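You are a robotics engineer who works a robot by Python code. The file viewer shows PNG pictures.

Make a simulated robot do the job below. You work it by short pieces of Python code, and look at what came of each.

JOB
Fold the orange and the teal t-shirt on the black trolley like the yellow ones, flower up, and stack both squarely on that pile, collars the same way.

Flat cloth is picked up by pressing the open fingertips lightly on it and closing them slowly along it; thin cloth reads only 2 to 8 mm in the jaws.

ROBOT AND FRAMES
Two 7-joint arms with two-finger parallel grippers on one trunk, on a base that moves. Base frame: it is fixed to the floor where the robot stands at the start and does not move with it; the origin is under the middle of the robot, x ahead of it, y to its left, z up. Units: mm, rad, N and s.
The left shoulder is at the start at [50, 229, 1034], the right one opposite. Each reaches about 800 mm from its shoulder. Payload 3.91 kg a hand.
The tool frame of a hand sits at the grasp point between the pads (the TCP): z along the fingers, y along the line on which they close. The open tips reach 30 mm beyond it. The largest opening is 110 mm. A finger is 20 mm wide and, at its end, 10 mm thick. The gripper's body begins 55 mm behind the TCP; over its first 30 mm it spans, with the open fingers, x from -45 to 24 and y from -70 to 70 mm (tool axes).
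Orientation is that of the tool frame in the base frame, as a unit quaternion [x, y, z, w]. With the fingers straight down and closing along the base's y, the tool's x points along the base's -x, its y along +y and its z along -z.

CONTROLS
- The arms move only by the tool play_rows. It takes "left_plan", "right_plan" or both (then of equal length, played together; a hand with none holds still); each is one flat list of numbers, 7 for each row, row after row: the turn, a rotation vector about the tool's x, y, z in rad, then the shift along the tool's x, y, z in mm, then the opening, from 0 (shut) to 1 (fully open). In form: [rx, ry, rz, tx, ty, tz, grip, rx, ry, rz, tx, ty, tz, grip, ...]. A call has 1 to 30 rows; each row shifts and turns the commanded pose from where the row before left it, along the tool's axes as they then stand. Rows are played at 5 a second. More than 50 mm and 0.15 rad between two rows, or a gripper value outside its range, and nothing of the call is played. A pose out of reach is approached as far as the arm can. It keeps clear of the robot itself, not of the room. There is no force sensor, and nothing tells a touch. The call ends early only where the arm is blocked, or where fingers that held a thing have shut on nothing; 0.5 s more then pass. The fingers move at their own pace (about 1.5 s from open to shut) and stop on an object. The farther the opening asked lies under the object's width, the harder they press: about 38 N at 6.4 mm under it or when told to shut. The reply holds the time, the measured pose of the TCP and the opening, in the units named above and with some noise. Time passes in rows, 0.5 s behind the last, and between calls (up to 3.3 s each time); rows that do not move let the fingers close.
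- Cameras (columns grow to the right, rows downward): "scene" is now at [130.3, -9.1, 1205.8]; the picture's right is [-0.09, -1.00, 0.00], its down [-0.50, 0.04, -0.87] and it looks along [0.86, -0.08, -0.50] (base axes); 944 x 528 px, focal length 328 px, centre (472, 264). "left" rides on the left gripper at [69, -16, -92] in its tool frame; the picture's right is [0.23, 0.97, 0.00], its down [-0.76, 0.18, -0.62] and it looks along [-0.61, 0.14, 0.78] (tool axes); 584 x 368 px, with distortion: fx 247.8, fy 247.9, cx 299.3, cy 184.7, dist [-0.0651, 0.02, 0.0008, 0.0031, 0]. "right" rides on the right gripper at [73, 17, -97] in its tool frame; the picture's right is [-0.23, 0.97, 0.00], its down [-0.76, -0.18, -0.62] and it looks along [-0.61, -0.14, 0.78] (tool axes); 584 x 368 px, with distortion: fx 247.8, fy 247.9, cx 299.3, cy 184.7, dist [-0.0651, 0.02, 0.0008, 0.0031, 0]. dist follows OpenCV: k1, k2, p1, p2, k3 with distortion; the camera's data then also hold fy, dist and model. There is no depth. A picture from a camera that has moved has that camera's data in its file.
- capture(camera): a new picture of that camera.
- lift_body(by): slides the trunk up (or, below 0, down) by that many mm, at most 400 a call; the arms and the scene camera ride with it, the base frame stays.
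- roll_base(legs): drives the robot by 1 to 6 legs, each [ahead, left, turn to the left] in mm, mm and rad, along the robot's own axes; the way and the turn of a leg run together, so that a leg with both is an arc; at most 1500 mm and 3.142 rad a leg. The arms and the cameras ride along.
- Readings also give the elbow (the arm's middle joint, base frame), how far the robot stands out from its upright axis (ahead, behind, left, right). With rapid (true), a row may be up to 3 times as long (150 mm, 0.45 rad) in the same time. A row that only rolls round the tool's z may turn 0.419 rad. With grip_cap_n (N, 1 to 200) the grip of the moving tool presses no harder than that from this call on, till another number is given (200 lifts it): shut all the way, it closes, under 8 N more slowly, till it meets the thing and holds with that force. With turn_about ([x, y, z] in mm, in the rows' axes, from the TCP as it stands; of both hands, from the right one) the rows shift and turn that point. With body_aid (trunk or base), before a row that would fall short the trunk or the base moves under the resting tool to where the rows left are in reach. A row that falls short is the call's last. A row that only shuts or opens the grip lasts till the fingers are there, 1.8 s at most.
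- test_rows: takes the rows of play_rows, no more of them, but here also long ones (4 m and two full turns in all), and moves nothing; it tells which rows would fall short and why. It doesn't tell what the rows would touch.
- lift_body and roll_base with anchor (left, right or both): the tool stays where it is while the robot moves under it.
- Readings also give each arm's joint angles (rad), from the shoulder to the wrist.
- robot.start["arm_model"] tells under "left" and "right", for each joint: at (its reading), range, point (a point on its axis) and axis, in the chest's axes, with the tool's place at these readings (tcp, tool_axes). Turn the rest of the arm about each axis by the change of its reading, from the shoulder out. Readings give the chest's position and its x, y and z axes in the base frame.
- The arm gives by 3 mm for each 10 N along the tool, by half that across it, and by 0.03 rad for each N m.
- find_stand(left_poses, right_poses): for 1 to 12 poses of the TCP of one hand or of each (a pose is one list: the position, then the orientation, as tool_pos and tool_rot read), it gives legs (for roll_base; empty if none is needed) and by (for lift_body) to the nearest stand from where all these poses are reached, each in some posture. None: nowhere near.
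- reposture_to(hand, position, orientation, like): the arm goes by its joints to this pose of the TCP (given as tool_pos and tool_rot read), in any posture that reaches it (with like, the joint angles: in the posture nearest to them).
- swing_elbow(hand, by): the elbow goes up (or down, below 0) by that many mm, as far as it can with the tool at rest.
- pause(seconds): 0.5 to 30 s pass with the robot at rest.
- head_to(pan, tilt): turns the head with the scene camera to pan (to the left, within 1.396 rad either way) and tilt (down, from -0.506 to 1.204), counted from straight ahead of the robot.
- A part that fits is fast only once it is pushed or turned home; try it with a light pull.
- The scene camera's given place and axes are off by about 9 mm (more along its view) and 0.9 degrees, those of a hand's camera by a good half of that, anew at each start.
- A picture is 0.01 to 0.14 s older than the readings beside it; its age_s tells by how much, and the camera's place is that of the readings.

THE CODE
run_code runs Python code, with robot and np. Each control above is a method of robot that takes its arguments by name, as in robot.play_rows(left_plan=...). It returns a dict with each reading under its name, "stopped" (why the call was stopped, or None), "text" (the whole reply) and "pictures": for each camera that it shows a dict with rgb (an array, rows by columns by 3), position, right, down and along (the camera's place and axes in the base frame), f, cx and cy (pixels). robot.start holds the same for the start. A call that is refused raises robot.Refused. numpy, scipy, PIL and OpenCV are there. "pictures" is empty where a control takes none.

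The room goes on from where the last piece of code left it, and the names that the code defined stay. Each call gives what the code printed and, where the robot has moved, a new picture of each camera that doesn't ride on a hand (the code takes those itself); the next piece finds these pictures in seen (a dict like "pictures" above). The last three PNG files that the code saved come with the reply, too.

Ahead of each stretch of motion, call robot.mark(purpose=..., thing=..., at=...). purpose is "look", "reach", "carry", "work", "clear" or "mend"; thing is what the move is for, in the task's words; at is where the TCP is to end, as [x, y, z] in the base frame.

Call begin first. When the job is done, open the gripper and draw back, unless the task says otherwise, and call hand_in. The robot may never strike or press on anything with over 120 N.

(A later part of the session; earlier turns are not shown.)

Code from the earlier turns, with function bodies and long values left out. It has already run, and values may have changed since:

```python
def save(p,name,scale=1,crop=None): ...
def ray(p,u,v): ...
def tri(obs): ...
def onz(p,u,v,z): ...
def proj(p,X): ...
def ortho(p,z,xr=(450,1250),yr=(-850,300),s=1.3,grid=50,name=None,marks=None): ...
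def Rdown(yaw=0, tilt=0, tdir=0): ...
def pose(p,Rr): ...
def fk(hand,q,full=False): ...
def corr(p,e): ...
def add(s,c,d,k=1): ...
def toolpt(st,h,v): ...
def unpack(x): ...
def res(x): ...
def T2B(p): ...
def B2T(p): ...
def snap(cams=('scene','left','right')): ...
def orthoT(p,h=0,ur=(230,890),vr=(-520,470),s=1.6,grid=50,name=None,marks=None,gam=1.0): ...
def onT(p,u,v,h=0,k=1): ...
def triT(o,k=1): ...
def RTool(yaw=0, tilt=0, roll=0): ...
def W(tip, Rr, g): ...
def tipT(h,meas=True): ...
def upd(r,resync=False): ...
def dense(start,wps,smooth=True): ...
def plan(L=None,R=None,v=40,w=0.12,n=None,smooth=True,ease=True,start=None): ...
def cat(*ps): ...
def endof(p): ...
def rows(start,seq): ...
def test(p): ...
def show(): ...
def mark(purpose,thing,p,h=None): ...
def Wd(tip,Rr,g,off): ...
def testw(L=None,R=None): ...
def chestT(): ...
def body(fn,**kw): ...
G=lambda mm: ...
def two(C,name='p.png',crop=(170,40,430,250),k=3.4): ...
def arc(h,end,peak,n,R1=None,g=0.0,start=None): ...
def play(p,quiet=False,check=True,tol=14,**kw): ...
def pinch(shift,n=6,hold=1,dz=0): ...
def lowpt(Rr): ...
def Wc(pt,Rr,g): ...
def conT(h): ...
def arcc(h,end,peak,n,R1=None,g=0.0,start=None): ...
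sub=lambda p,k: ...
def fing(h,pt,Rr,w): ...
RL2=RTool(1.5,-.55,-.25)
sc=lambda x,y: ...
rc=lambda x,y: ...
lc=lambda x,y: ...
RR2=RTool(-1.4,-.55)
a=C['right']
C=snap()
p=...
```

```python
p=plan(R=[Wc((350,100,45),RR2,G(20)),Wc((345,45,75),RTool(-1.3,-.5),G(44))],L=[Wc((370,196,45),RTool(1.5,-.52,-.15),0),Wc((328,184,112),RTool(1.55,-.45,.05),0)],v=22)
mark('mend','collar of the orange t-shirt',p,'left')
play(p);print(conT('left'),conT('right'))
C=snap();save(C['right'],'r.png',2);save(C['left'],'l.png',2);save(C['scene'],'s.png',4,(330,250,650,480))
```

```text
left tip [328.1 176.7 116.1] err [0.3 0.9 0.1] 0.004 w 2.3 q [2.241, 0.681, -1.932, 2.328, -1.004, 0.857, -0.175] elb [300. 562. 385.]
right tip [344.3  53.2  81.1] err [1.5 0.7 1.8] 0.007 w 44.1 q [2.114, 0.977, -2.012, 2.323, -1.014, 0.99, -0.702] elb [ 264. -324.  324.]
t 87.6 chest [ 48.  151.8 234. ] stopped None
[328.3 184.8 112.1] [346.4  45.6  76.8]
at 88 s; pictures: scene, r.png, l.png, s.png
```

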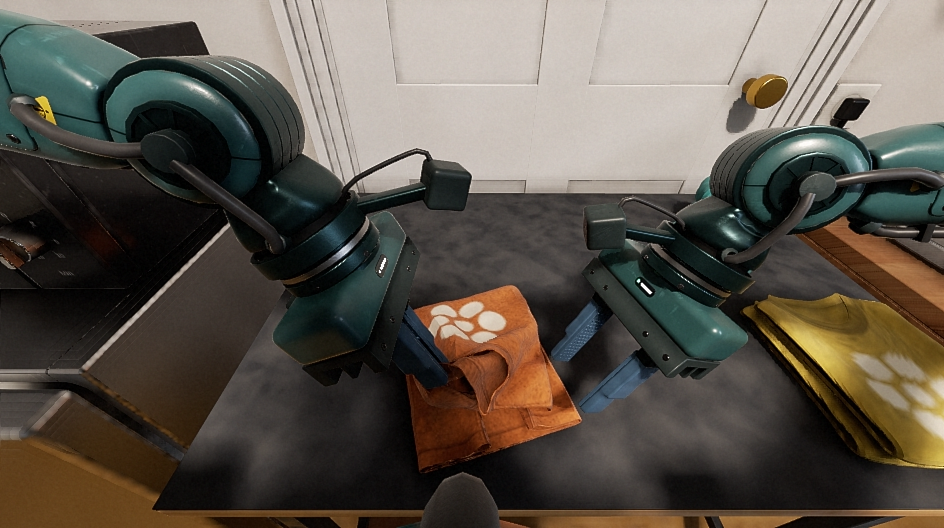

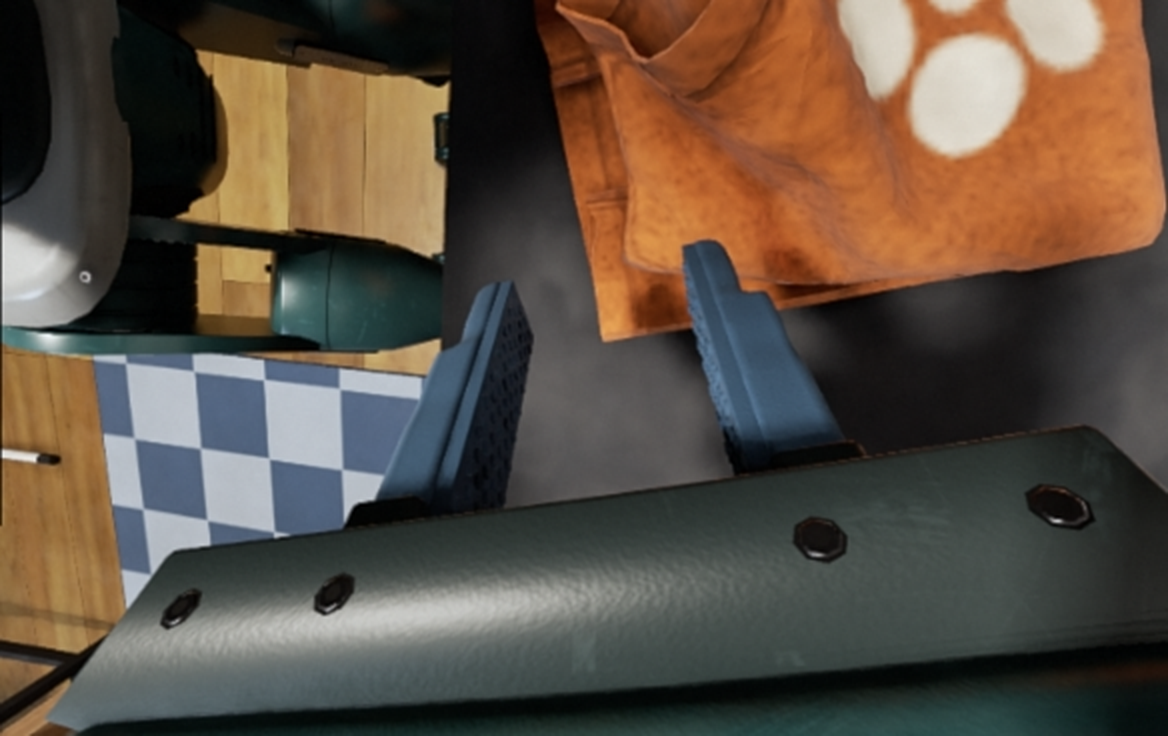

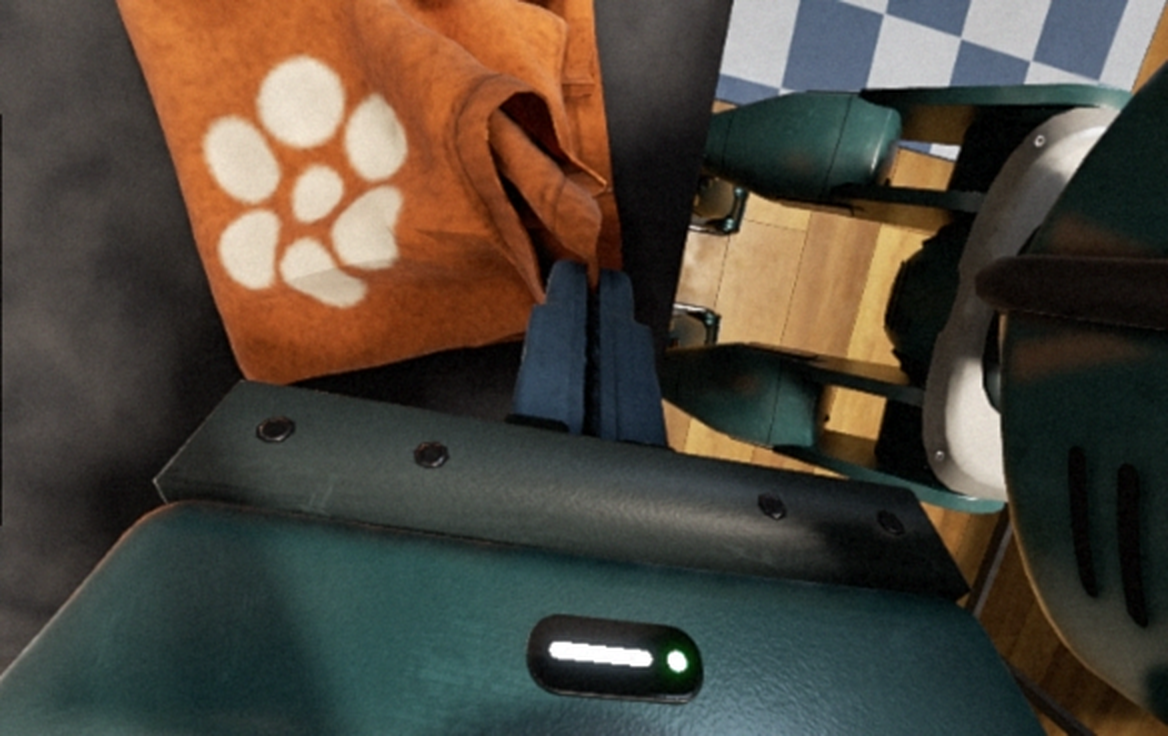

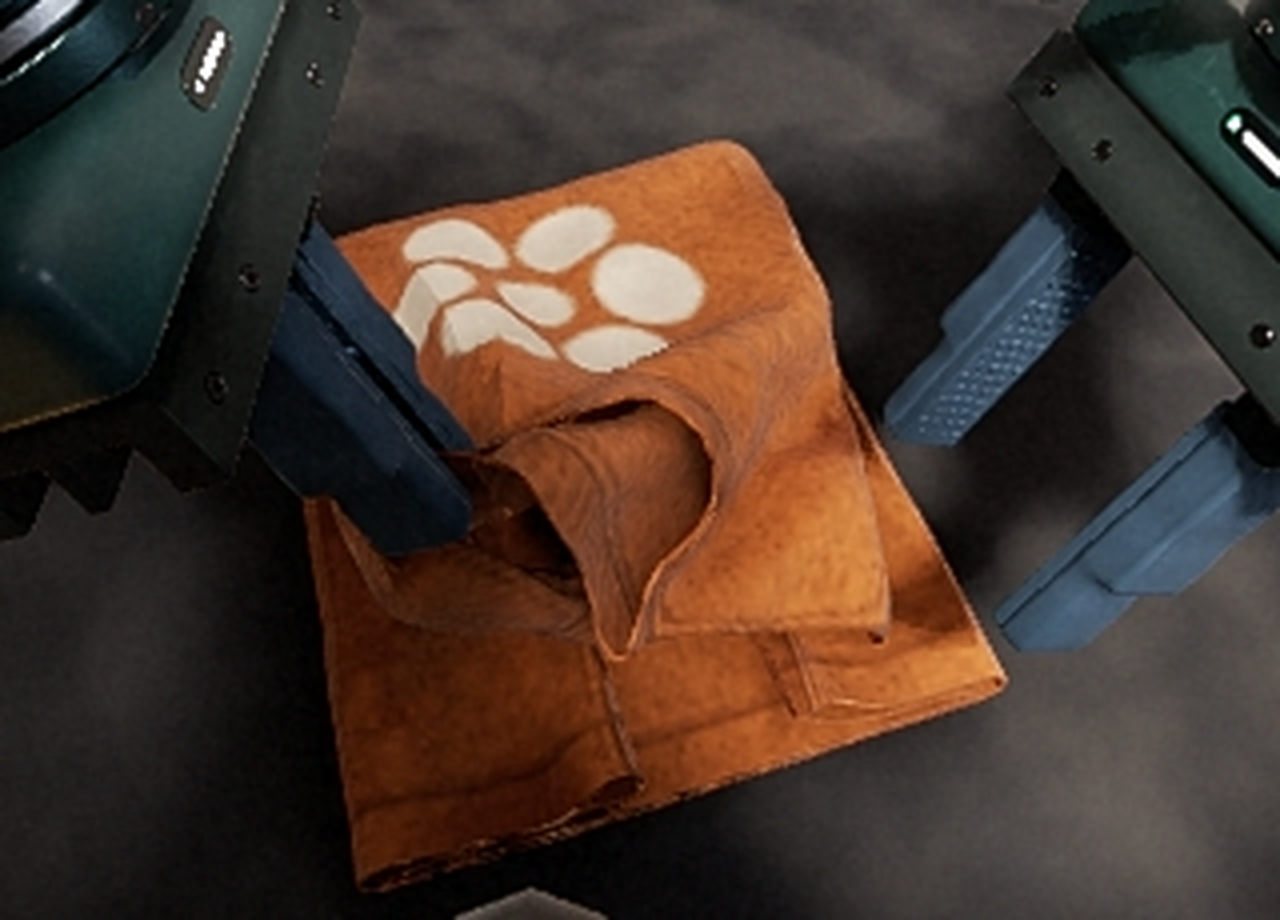

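```python
RL3=RTool(1.75,-.36,.12)
p=plan(L=[Wc((308,172,72),RTool(1.65,-.4,.1),0),Wc((297,171,22),RL3,0)],v=20)
mark('mend','collar of the orange t-shirt',p,'left')
play(p);print(conT('left'),conT('right'))
C=snap();save(C['right'],'r.png',2);save(C['scene'],'s.png',4,(330,250,650,480));orthoT(C['scene'],14,ur=(260,580),vr=(0,290),s=3,name='o.png')
```

```text
left tip [298.4 162.7  25.7] err [-0.1 -0.   0.6] 0.002 w 2.3 q [2.224, 0.403, -2.176, 2.417, -1.372, 0.564, 0.356] elb [336. 488. 403.]
right tip [344.2  53.1  81. ] err [1.5 0.6 1.7] 0.007 w 44.1 q [2.112, 0.976, -2.014, 2.323, -1.018, 0.986, -0.702] elb [ 265. -324.  325.]
t 89.7 chest [ 48.  151.6 235.2] stopped None
[296.9 171.   22.6] [346.3  45.5  76.7]
at 90 s; pictures: scene, r.png, s.png, o.png
```

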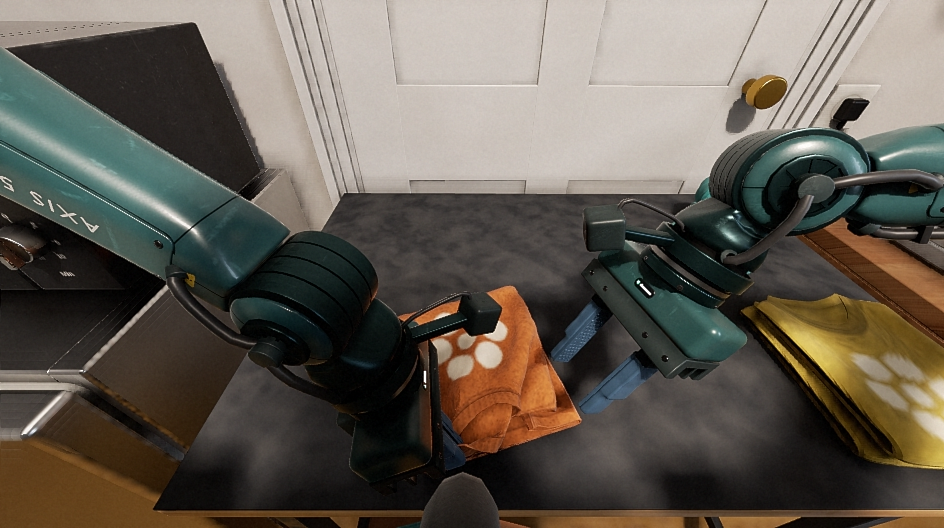

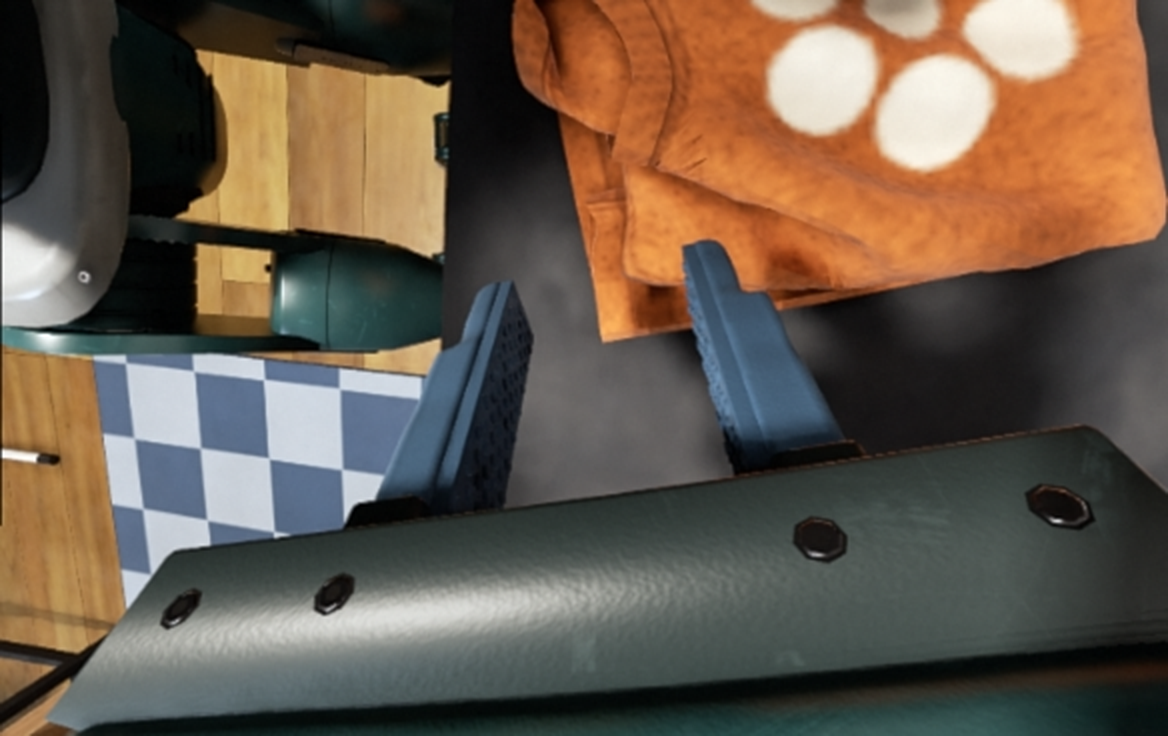

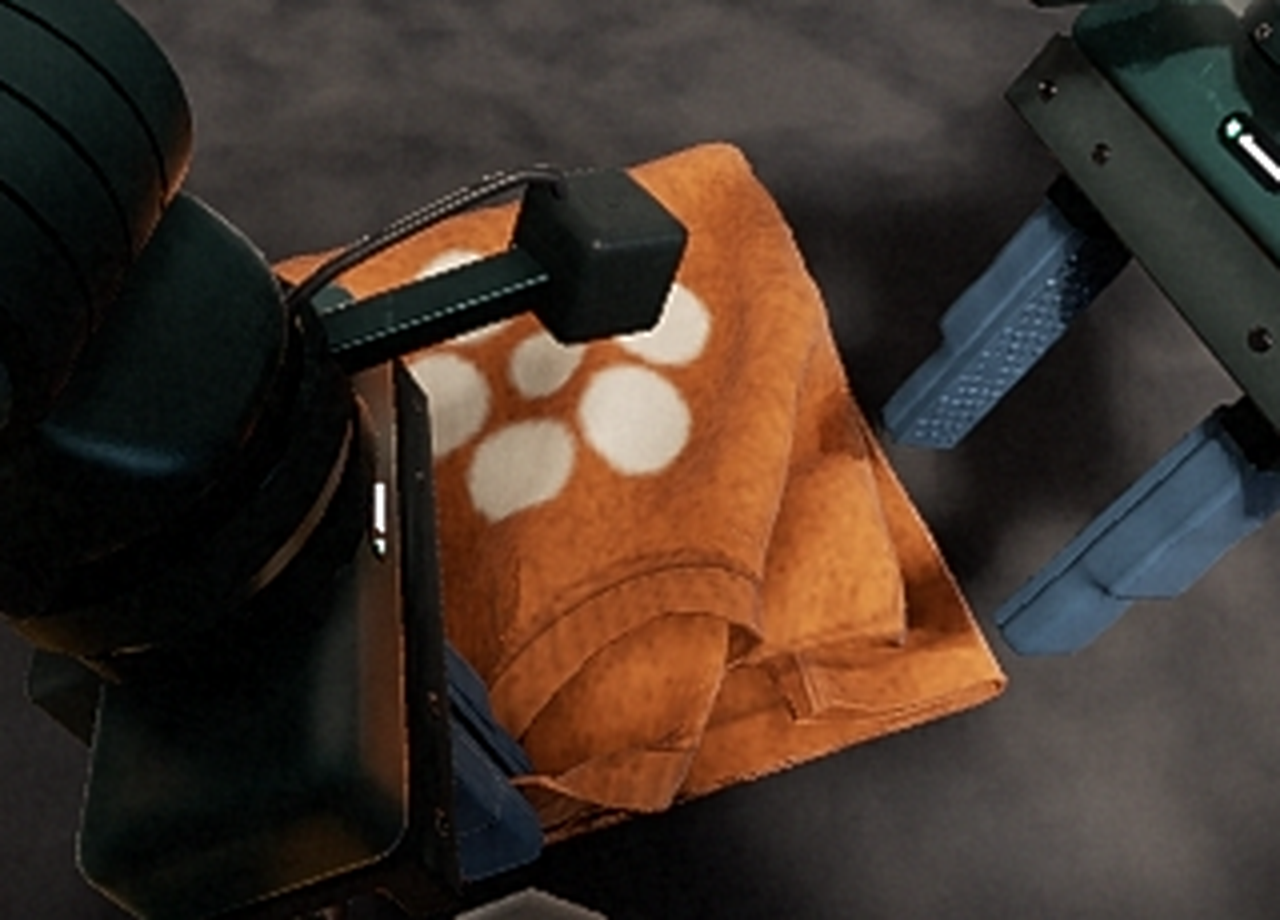

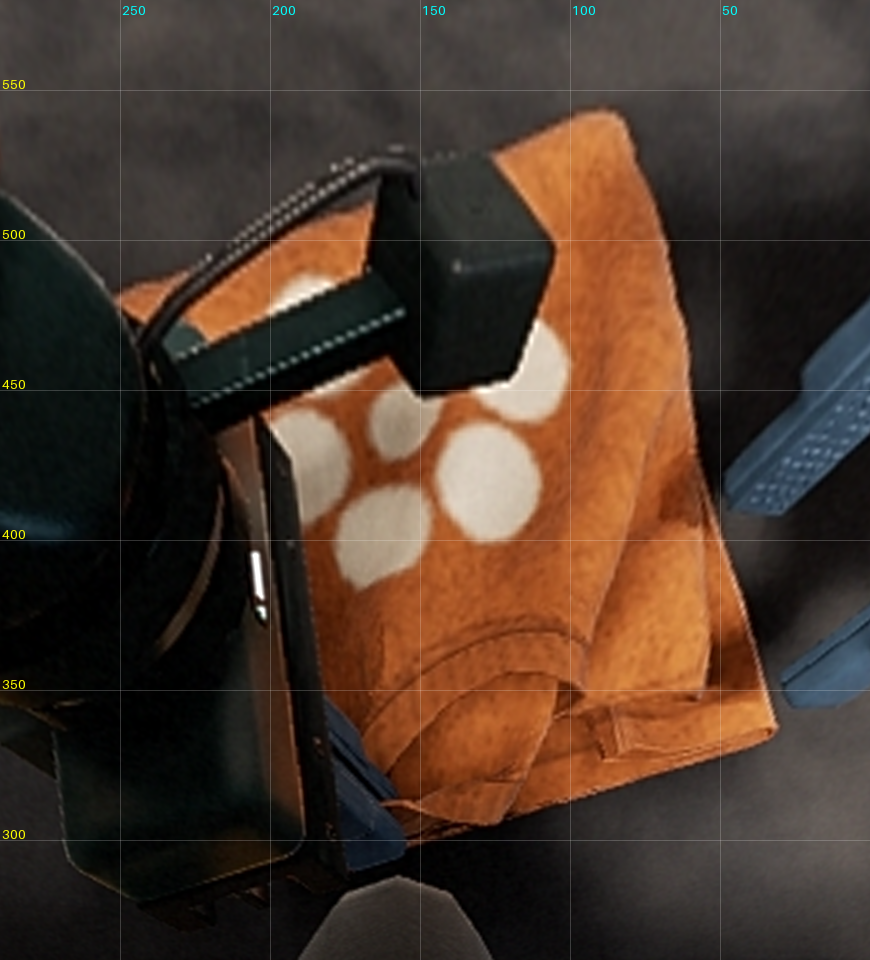

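```python
RR3=RTool(-1.3,-.68)
p=plan(L=[Wc((305,174,20),RL3,0),Wc((307,174,6),RL3,0)],R=[Wc((368,66,42),RR3,G(24)),Wc((373,71,11),RR3,G(24))],v=15,smooth=6)
mark('mend','right shoulder of the orange t-shirt',p,'right')
play(p);print(conT('left'),conT('right'))
p=plan(R=[Wc((372,45,11),RR3,G(24))],n=5)
play(p);print(conT('left'),conT('right'))
C=snap();save(C['right'],'r.png',2);save(C['scene'],'s.png',4,(330,250,650,480))
```

```text
left tip [307.9 165.4  15.3] err [-0.6 -0.1  6.1] 0.007 w 2.3 q [2.189, 0.414, -2.208, 2.393, -1.403, 0.553, 0.326] elb [341. 490. 394.]
right tip [371.6  77.3  18.4] err [ 0.6 -0.3  1.8] 0.008 w 23.9 q [1.855, 0.934, -2.065, 2.187, -1.023, 0.771, -0.939] elb [ 292. -315.  282.]
t 91.5 chest [ 47.2 151.6 234.8] stopped None
[306.5 173.7  12.1] [373.5  70.5  12.7]
left tip [308.  165.4  15.3] err [-0.5 -0.1  6.1] 0.007 w 2.3 q [2.19, 0.414, -2.208, 2.393, -1.403, 0.555, 0.326] elb [341. 491. 393.]
right tip [371.5  51.6  18.7] err [1.5 0.1 2.1] 0.008 w 24.3 q [1.855, 1.026, -2.061, 2.192, -1.009, 0.834, -1.009] elb [ 270. -333.  275.]
t 92.9 chest [ 47.3 151.6 234.6] stopped None
[306.6 173.7  12.1] [373.4  44.9  13. ]
at 93 s; pictures: scene, r.png, s.png
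```

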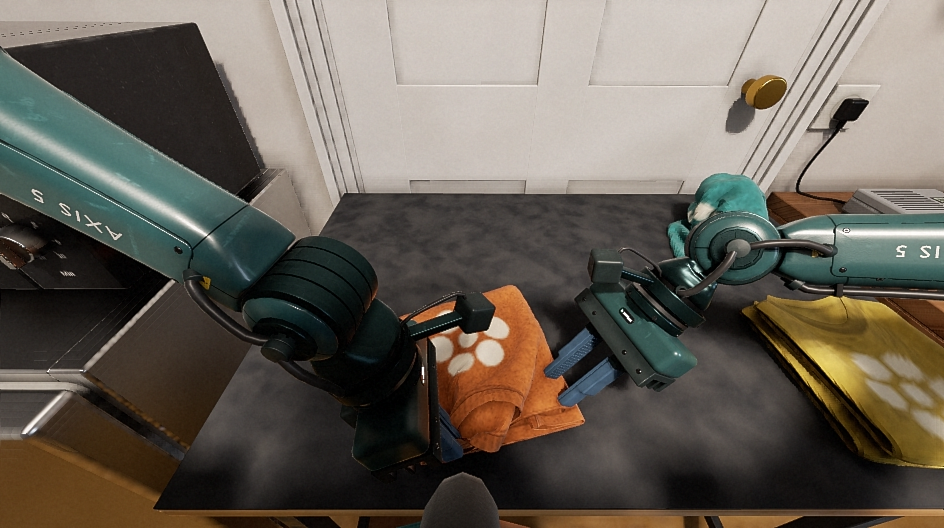

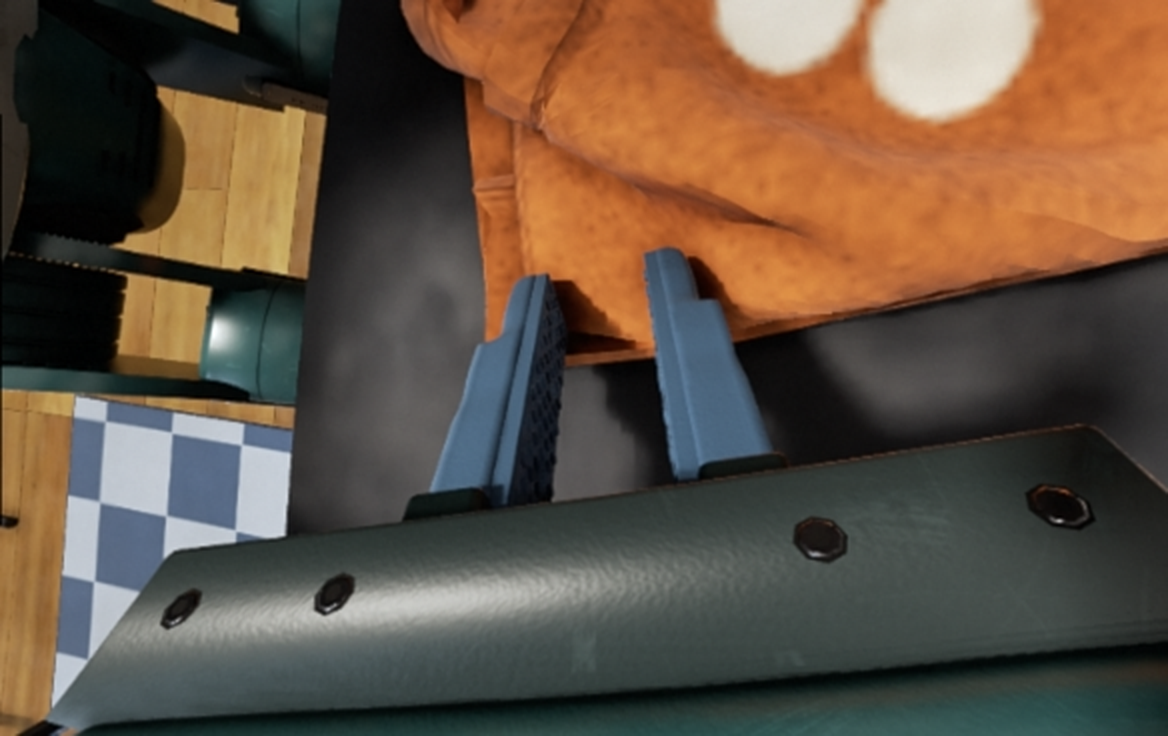

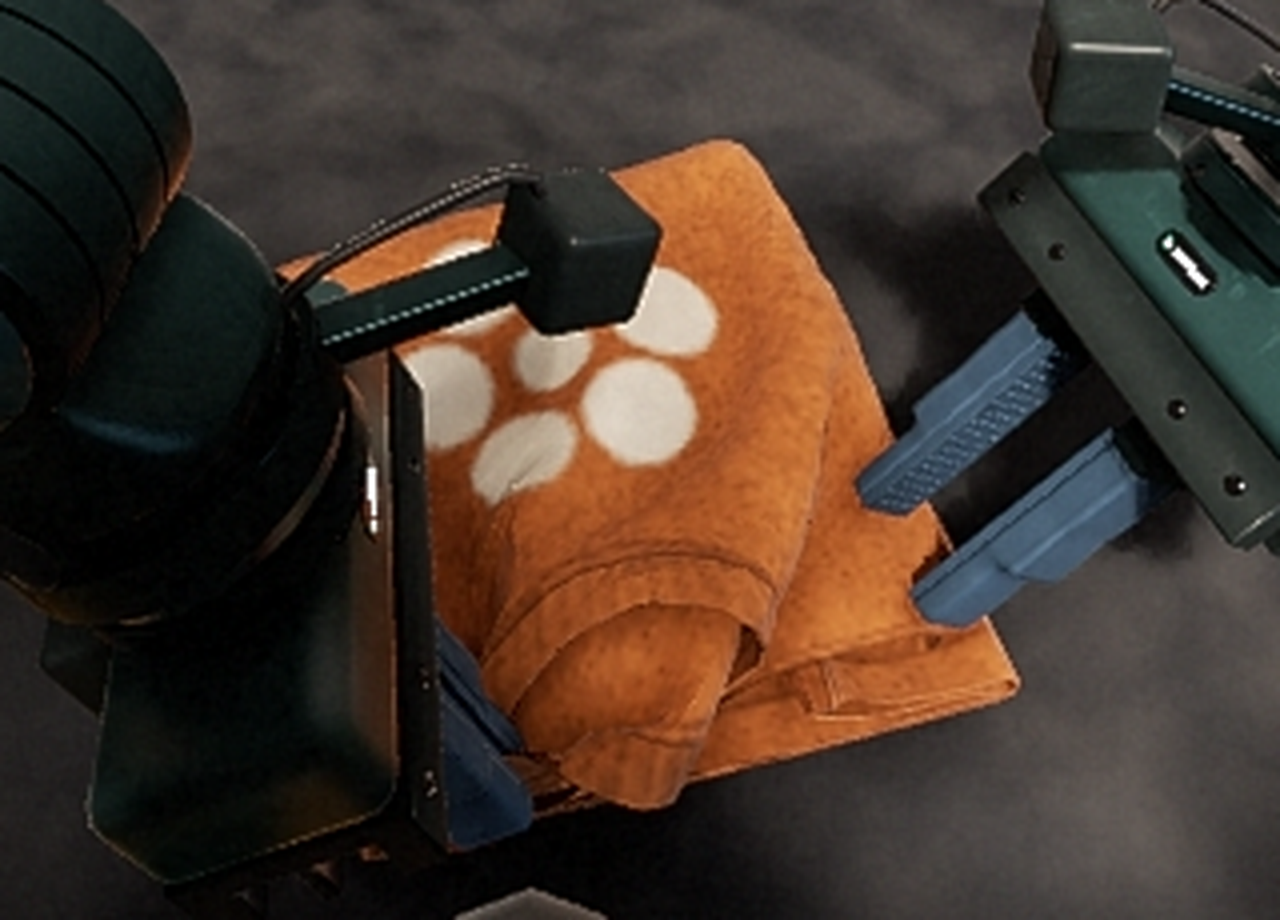

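```python
pL=[Wc((303,174,19),RL3,G(6)),Wc((292,172,20),RL3,G(20)),Wc((298,200,70),RTool(1.7,-.36,.1),G(30)),Wc((400,370,150),RTool(1.57,-.3),G(50))]
pR=[Wc((374,44,30),RR3,G(26)),Wc((385,40,70),RTool(-1.6,-.5),G(50)),W((405,90,95),RTool(-2.3,-.2),G(85)),W((415,140,75),RTool(-2.87),1.0)]
p=plan(L=pL,R=pR,v=35,w=.13,smooth=8)
mark('reach','orange t-shirt, to turn it round',p,'right')
play(p)
C=snap();save(C['right'],'r.png',2);orthoT(C['scene'],14,ur=(260,580),vr=(0,290),s=3,name='o.png');orthoT(C['right'],14,ur=(260,580),vr=(0,290),s=3,name='p.png')
```

```text
left tip [400.4 362.  152.9] err [0.5 0.6 0.3] 0.001 w 49.0 q [2.393, 1.133, -2.063, 2.124, -0.97, 1.391, -0.663] elb [205. 654. 337.]
right tip [416.8 140.4  76.1] err [2.  0.5 1.1] 0.006 w 108.3 q [2.307, 0.169, -2.147, 1.883, -0.902, 1.056, 1.038] elb [ 335. -113.  434.]
t 96.9 chest [ 48.2 151.6 235.1] stopped None
at 97 s; pictures: scene, r.png, o.png, p.png
```

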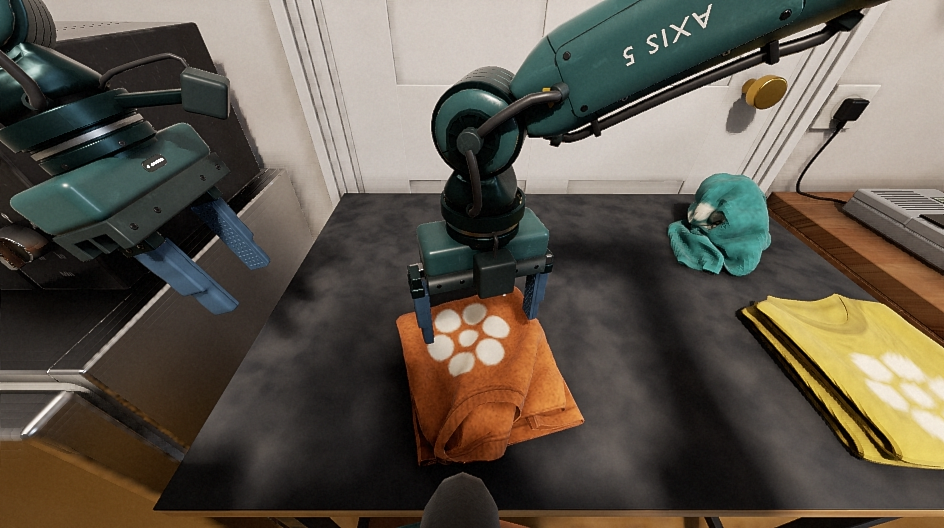

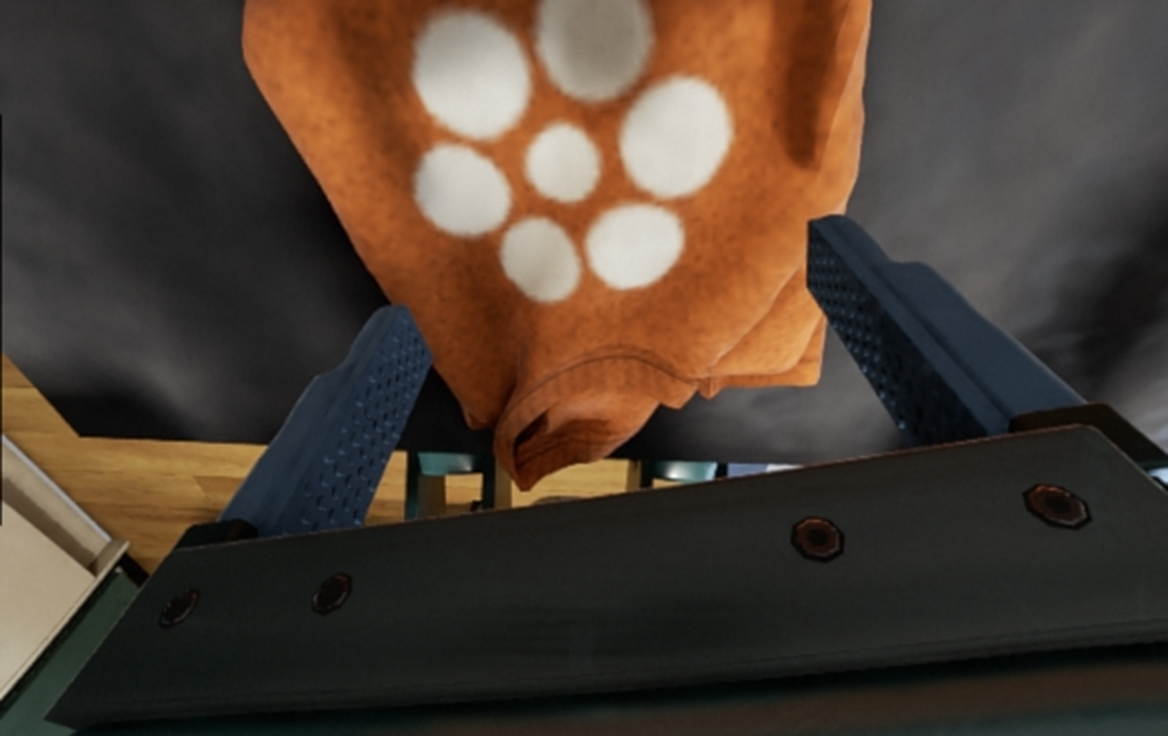

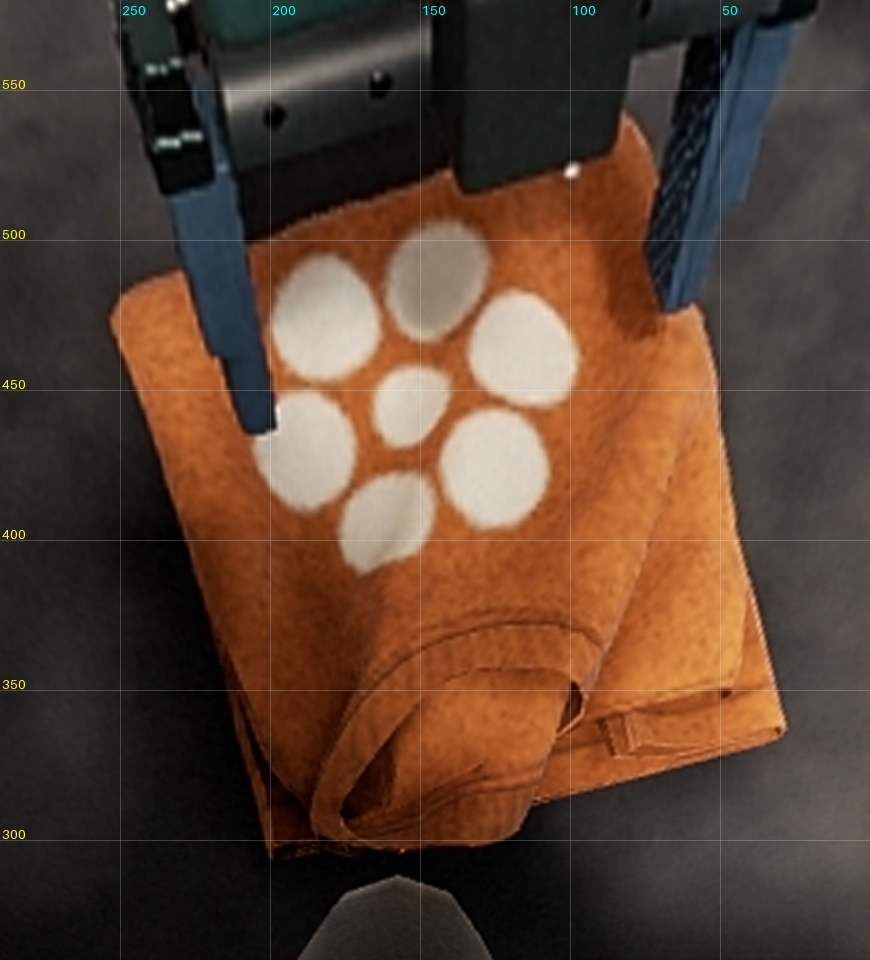

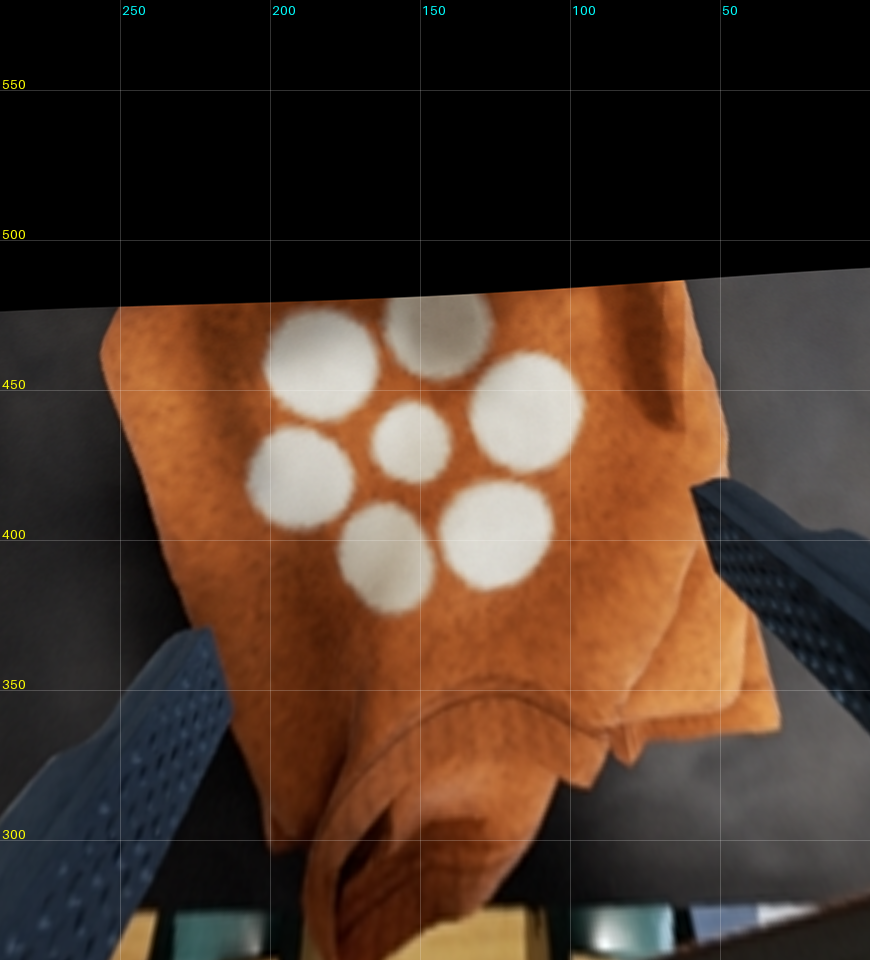

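```python
p=plan(R=[W((414,139,12),RTool(-2.87),1.0)],v=18)
play(p)
N=24;vel=np.ones(N);vel[0]=vel[-1]=.4;ts=np.cumsum(vel)/vel.sum()
tw=[W(np.array([414,139,12])+np.array([76,-129,0])*t,RTool(-2.87+2.90*t),1.0) for t in ts]
mark('work','turn the folded orange t-shirt collar-far',{'right':tw})
play({'right':tw[:9]})
C=snap();save(C['right'],'r.png',2);orthoT(C['scene'],14,ur=(260,640),vr=(-100,290),s=2.5,name='o.png')
```

```text
left tip [400.3 362.1 153. ] err [0.4 0.7 0.4] 0.001 w 49.0 q [2.429, 1.122, -2.103, 2.124, -0.956, 1.379, -0.674] elb [203. 653. 341.]
right tip [415.3 139.   14. ] err [1.4 0.1 2. ] 0.006 w 108.3 q [2.227, 0.101, -2.25, 1.911, -0.997, 0.899, 1.096] elb [352. -92. 413.]
t 98.5 chest [ 47.8 151.8 234.3] stopped None
left tip [400.3 361.8 152.7] err [0.3 0.5 0.1] 0.001 w 49.0 q [2.429, 1.122, -2.103, 2.124, -0.956, 1.377, -0.674] elb [203. 653. 341.]
right tip [443.3  91.4  13.9] err [1.2 0.1 1.9] 0.006 w 108.3 q [2.105, 0.321, -2.176, 1.915, -1.178, 1.052, -0.009] elb [ 362. -159.  377.]
t 100.7 chest [ 47.8 151.6 234.2] stopped None
at 102 s; pictures: scene, r.png, o.png
```

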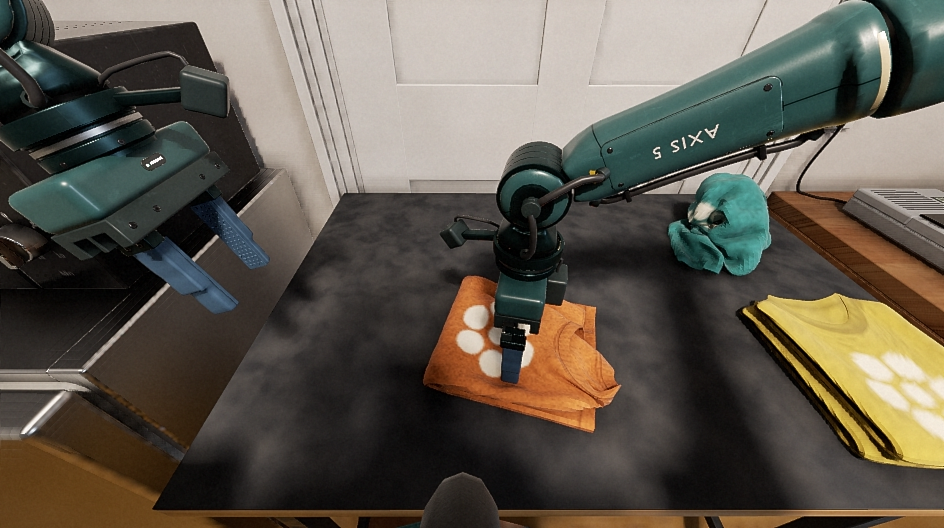

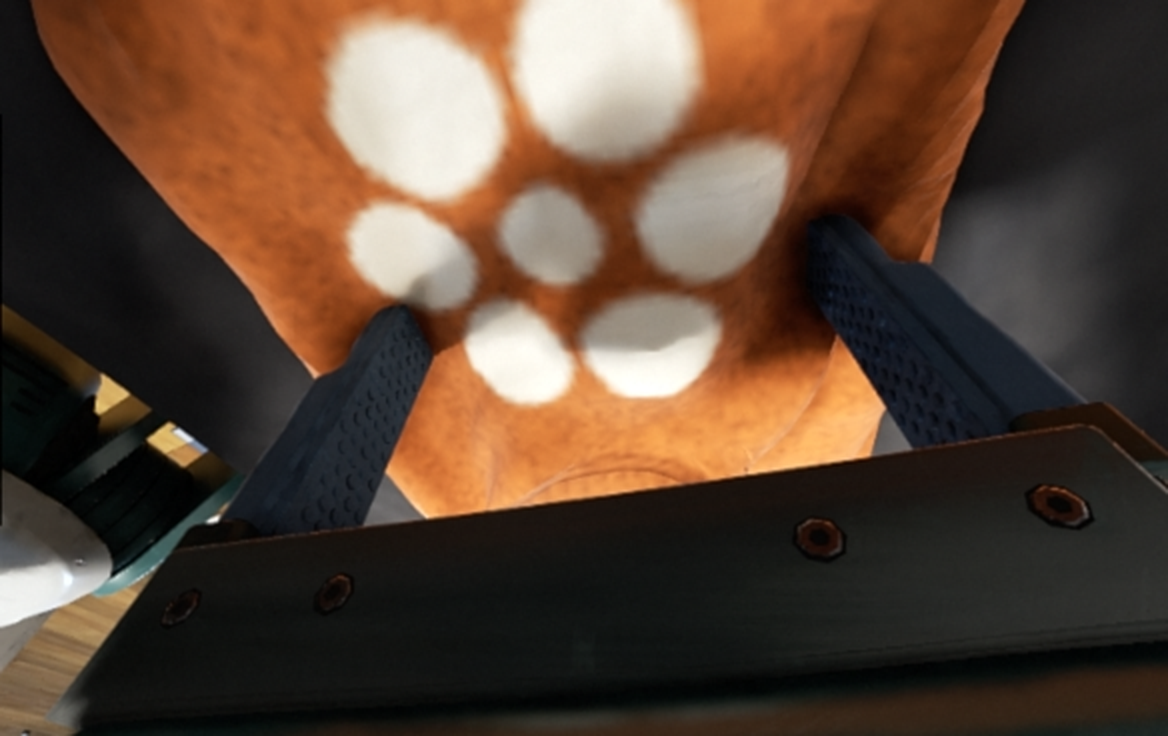

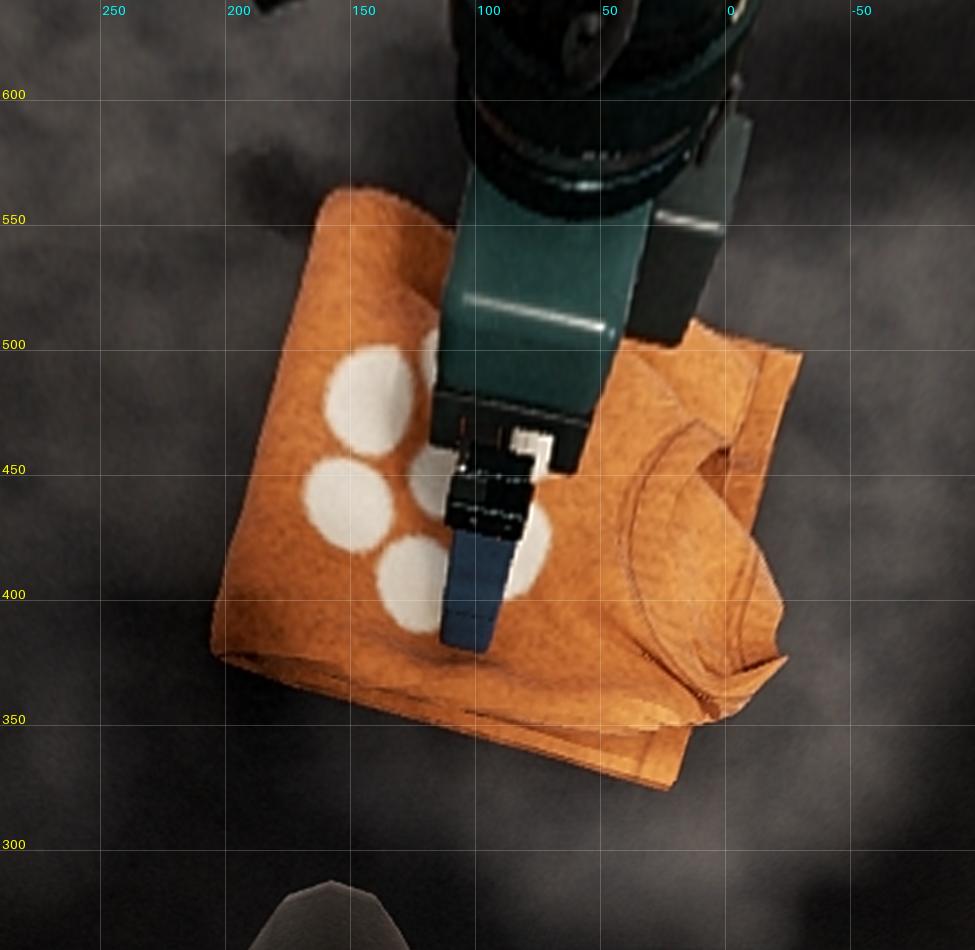

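```python
show()
mark('work','turn the folded orange t-shirt collar-far',{'right':tw})
p1={'right':tw[9:]}
play(p1)
p=plan(R=[W((490,10,60),RTool(0.0),1.0),Wc((420,-90,130),RTool(-1.0,-.25),G(70))],v=35,w=.13,smooth=8)
mark('clear','folded orange t-shirt',p,'right')
play(p)
C=snap();save(C['right'],'r.png',2);orthoT(C['scene'],14,ur=(330,680),vr=(-150,200),s=2.8,name='o.png')
```

```text
left tip [400.3 361.8 152.7] err [0.3 0.5 0.1] 0.001 w 49.0 q [2.429, 1.122, -2.103, 2.124, -0.956, 1.377, -0.674] elb [203. 653. 341.]
right tip [443.3  91.4  13.9] err [1.2 0.1 1.9] 0.006 w 108.3 q [2.105, 0.321, -2.176, 1.915, -1.178, 1.052, -0.009] elb [ 362. -159.  377.]
t 100.7 chest [ 47.8 151.6 234.2] stopped None
left tip [400.3 362.1 152.9] err [0.4 0.7 0.3] 0.001 w 49.0 q [2.429, 1.122, -2.103, 2.124, -0.958, 1.377, -0.674] elb [203. 653. 341.]
right tip [492.   10.5  13.9] err [2.2 0.4 1.9] 0.007 w 108.3 q [1.944, 0.604, -2.049, 1.827, -1.321, 1.255, -2.065] elb [ 349. -238.  323.]
t 106.5 chest [ 47.9 151.8 234.4] stopped None
left tip [400.4 362.  152.9] err [0.5 0.6 0.3] 0.001 w 49.0 q [2.428, 1.124, -2.105, 2.124, -0.96, 1.375, -0.674] elb [203. 653. 342.]
right tip [418.  -82.2 134.4] err [2.8 0.6 2.2] 0.008 w 71.8 q [2.304, 1.045, -2.087, 1.97, -0.958, 1.504, -1.323] elb [ 232. -336.  342.]
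t 109.8 chest [ 48.1 151.8 235.4] stopped None
at 110 s; pictures: scene, r.png, o.png
```

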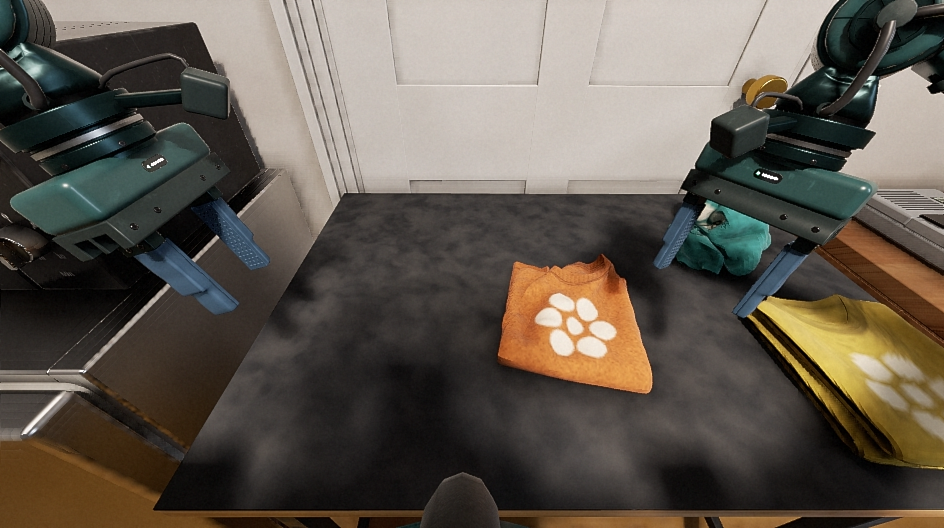

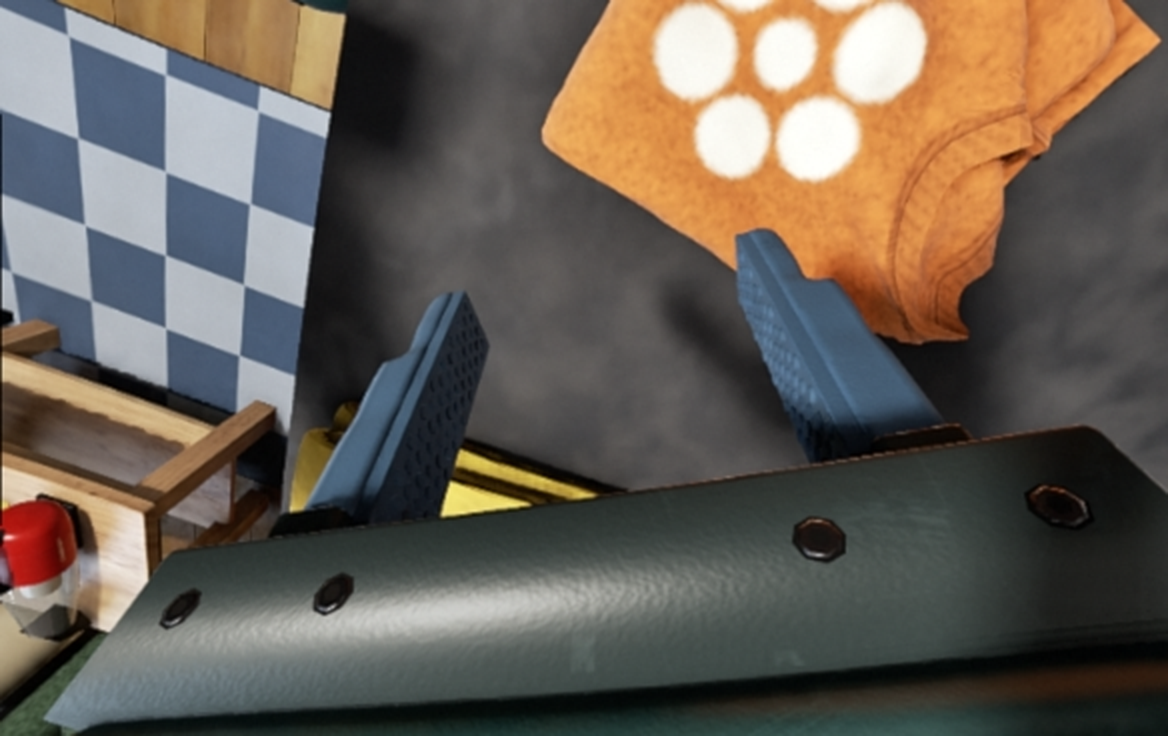

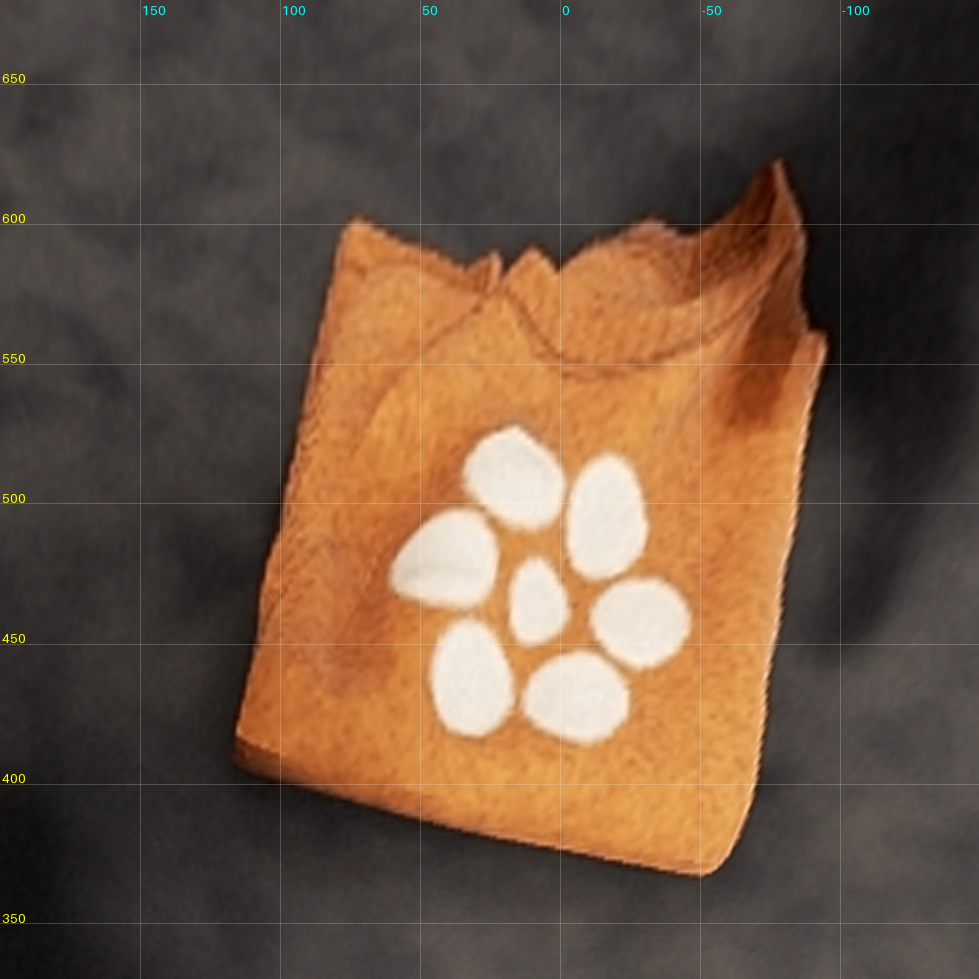

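```python
Rr_=C['right']
print('side table foot',onT(Rr_,268,410,-800,2),onT(Rr_,55,330,-800,2))
for hh in(-100,-50,0,100): print(hh,onT(Rr_,150,517,hh,2),onT(Rr_,40,540,hh,2))
off=np.array([-48,-312,0])
def Wo(pt,Rr,g): return Wc(np.array(pt)-off,Rr,g)
ya=-0.2
RLp=RTool(1.57+ya,-.42);RRp=RTool(-1.57+ya,-.42);RLq=RTool(1.6,-.42);RRq=RTool(-1.54,-.42)
Ls=[Wo((420,88,60),RLp,.5),Wo((420,88,5),RLp,.5),Wo((500,75,150),RLp,0),Wo((500,20,290),RLp,0),Wo((490,-262,290),RLq,0),Wo((430,-265,200),RLq,0),Wo((300,-268,60),RLq,0)]
Rs=[Wo((392,-42,60),RRp,.5),Wo((392,-42,5),RRp,.5),Wo((472,-55,150),RRp,0),Wo((472,-110,290),RRp,0),Wo((494,-395,290),RRq,0),Wo((434,-398,200),RRq,0),Wo((304,-401,60),RRq,0)]
print(testw(Ls,Rs))
```

```text
side table foot [-257.6 -990.1 -800. ] [-852.6 -983.5 -800. ]
-100 [  59.3 -568.4 -100. ] [ -76.  -669.7 -100. ]
-50 [ 107.7 -496.7  -50. ] [  -9.1 -584.1  -50. ]
0 [ 156. -425.    0.] [  57.8 -498.6    0. ]
100 [ 252.7 -281.6  100. ] [ 191.5 -327.5  100. ]
every row is in reach
at 110 s; pictures: scene
```

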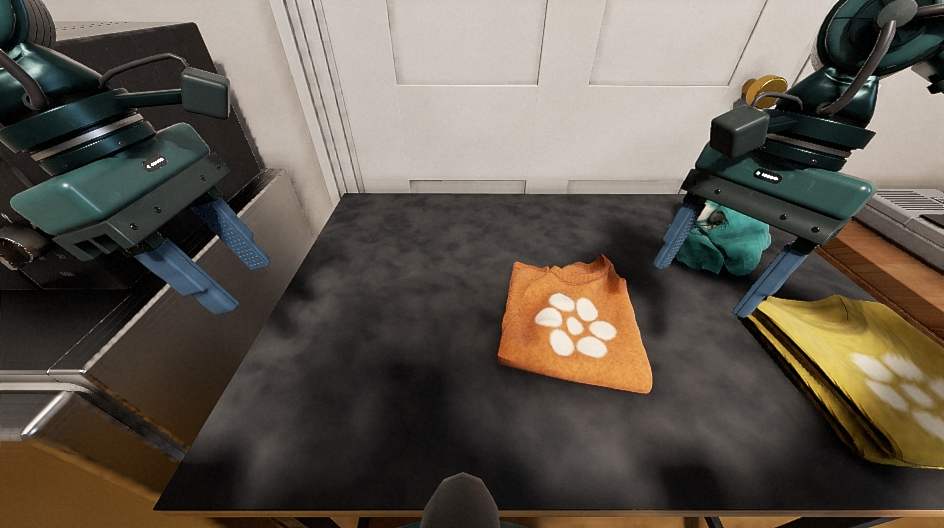

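```python
robot.mark(purpose='reach',thing='folded orange t-shirt',at=[float(x) for x in T2B((420,88,60)).round()])
r=body(robot.roll_base,legs=[[-45,-312,0]])
C=snap();orthoT(C['scene'],10,ur=(250,680),vr=(-480,200),s=2.2,name='o.png');save(C['left'],'l.png',2)
```

```text
left tip [355.2  53.8 153. ] err [0.7 0.6 0.4] 0.001 w 49.0 q [2.428, 1.124, -2.105, 2.124, -0.96, 1.375, -0.674] elb [157. 345. 342.]
right tip [ 372.3 -390.4  133.8] err [2.5 0.6 1.6] 0.007 w 71.8 q [2.304, 1.045, -2.089, 1.972, -0.96, 1.504, -1.323] elb [ 187. -644.  342.]
t 113.2 chest [   2.7 -156.4  235.4] stopped None
[260.0, -378.1, -0.072]
at 113 s; pictures: scene, o.png, l.png
```

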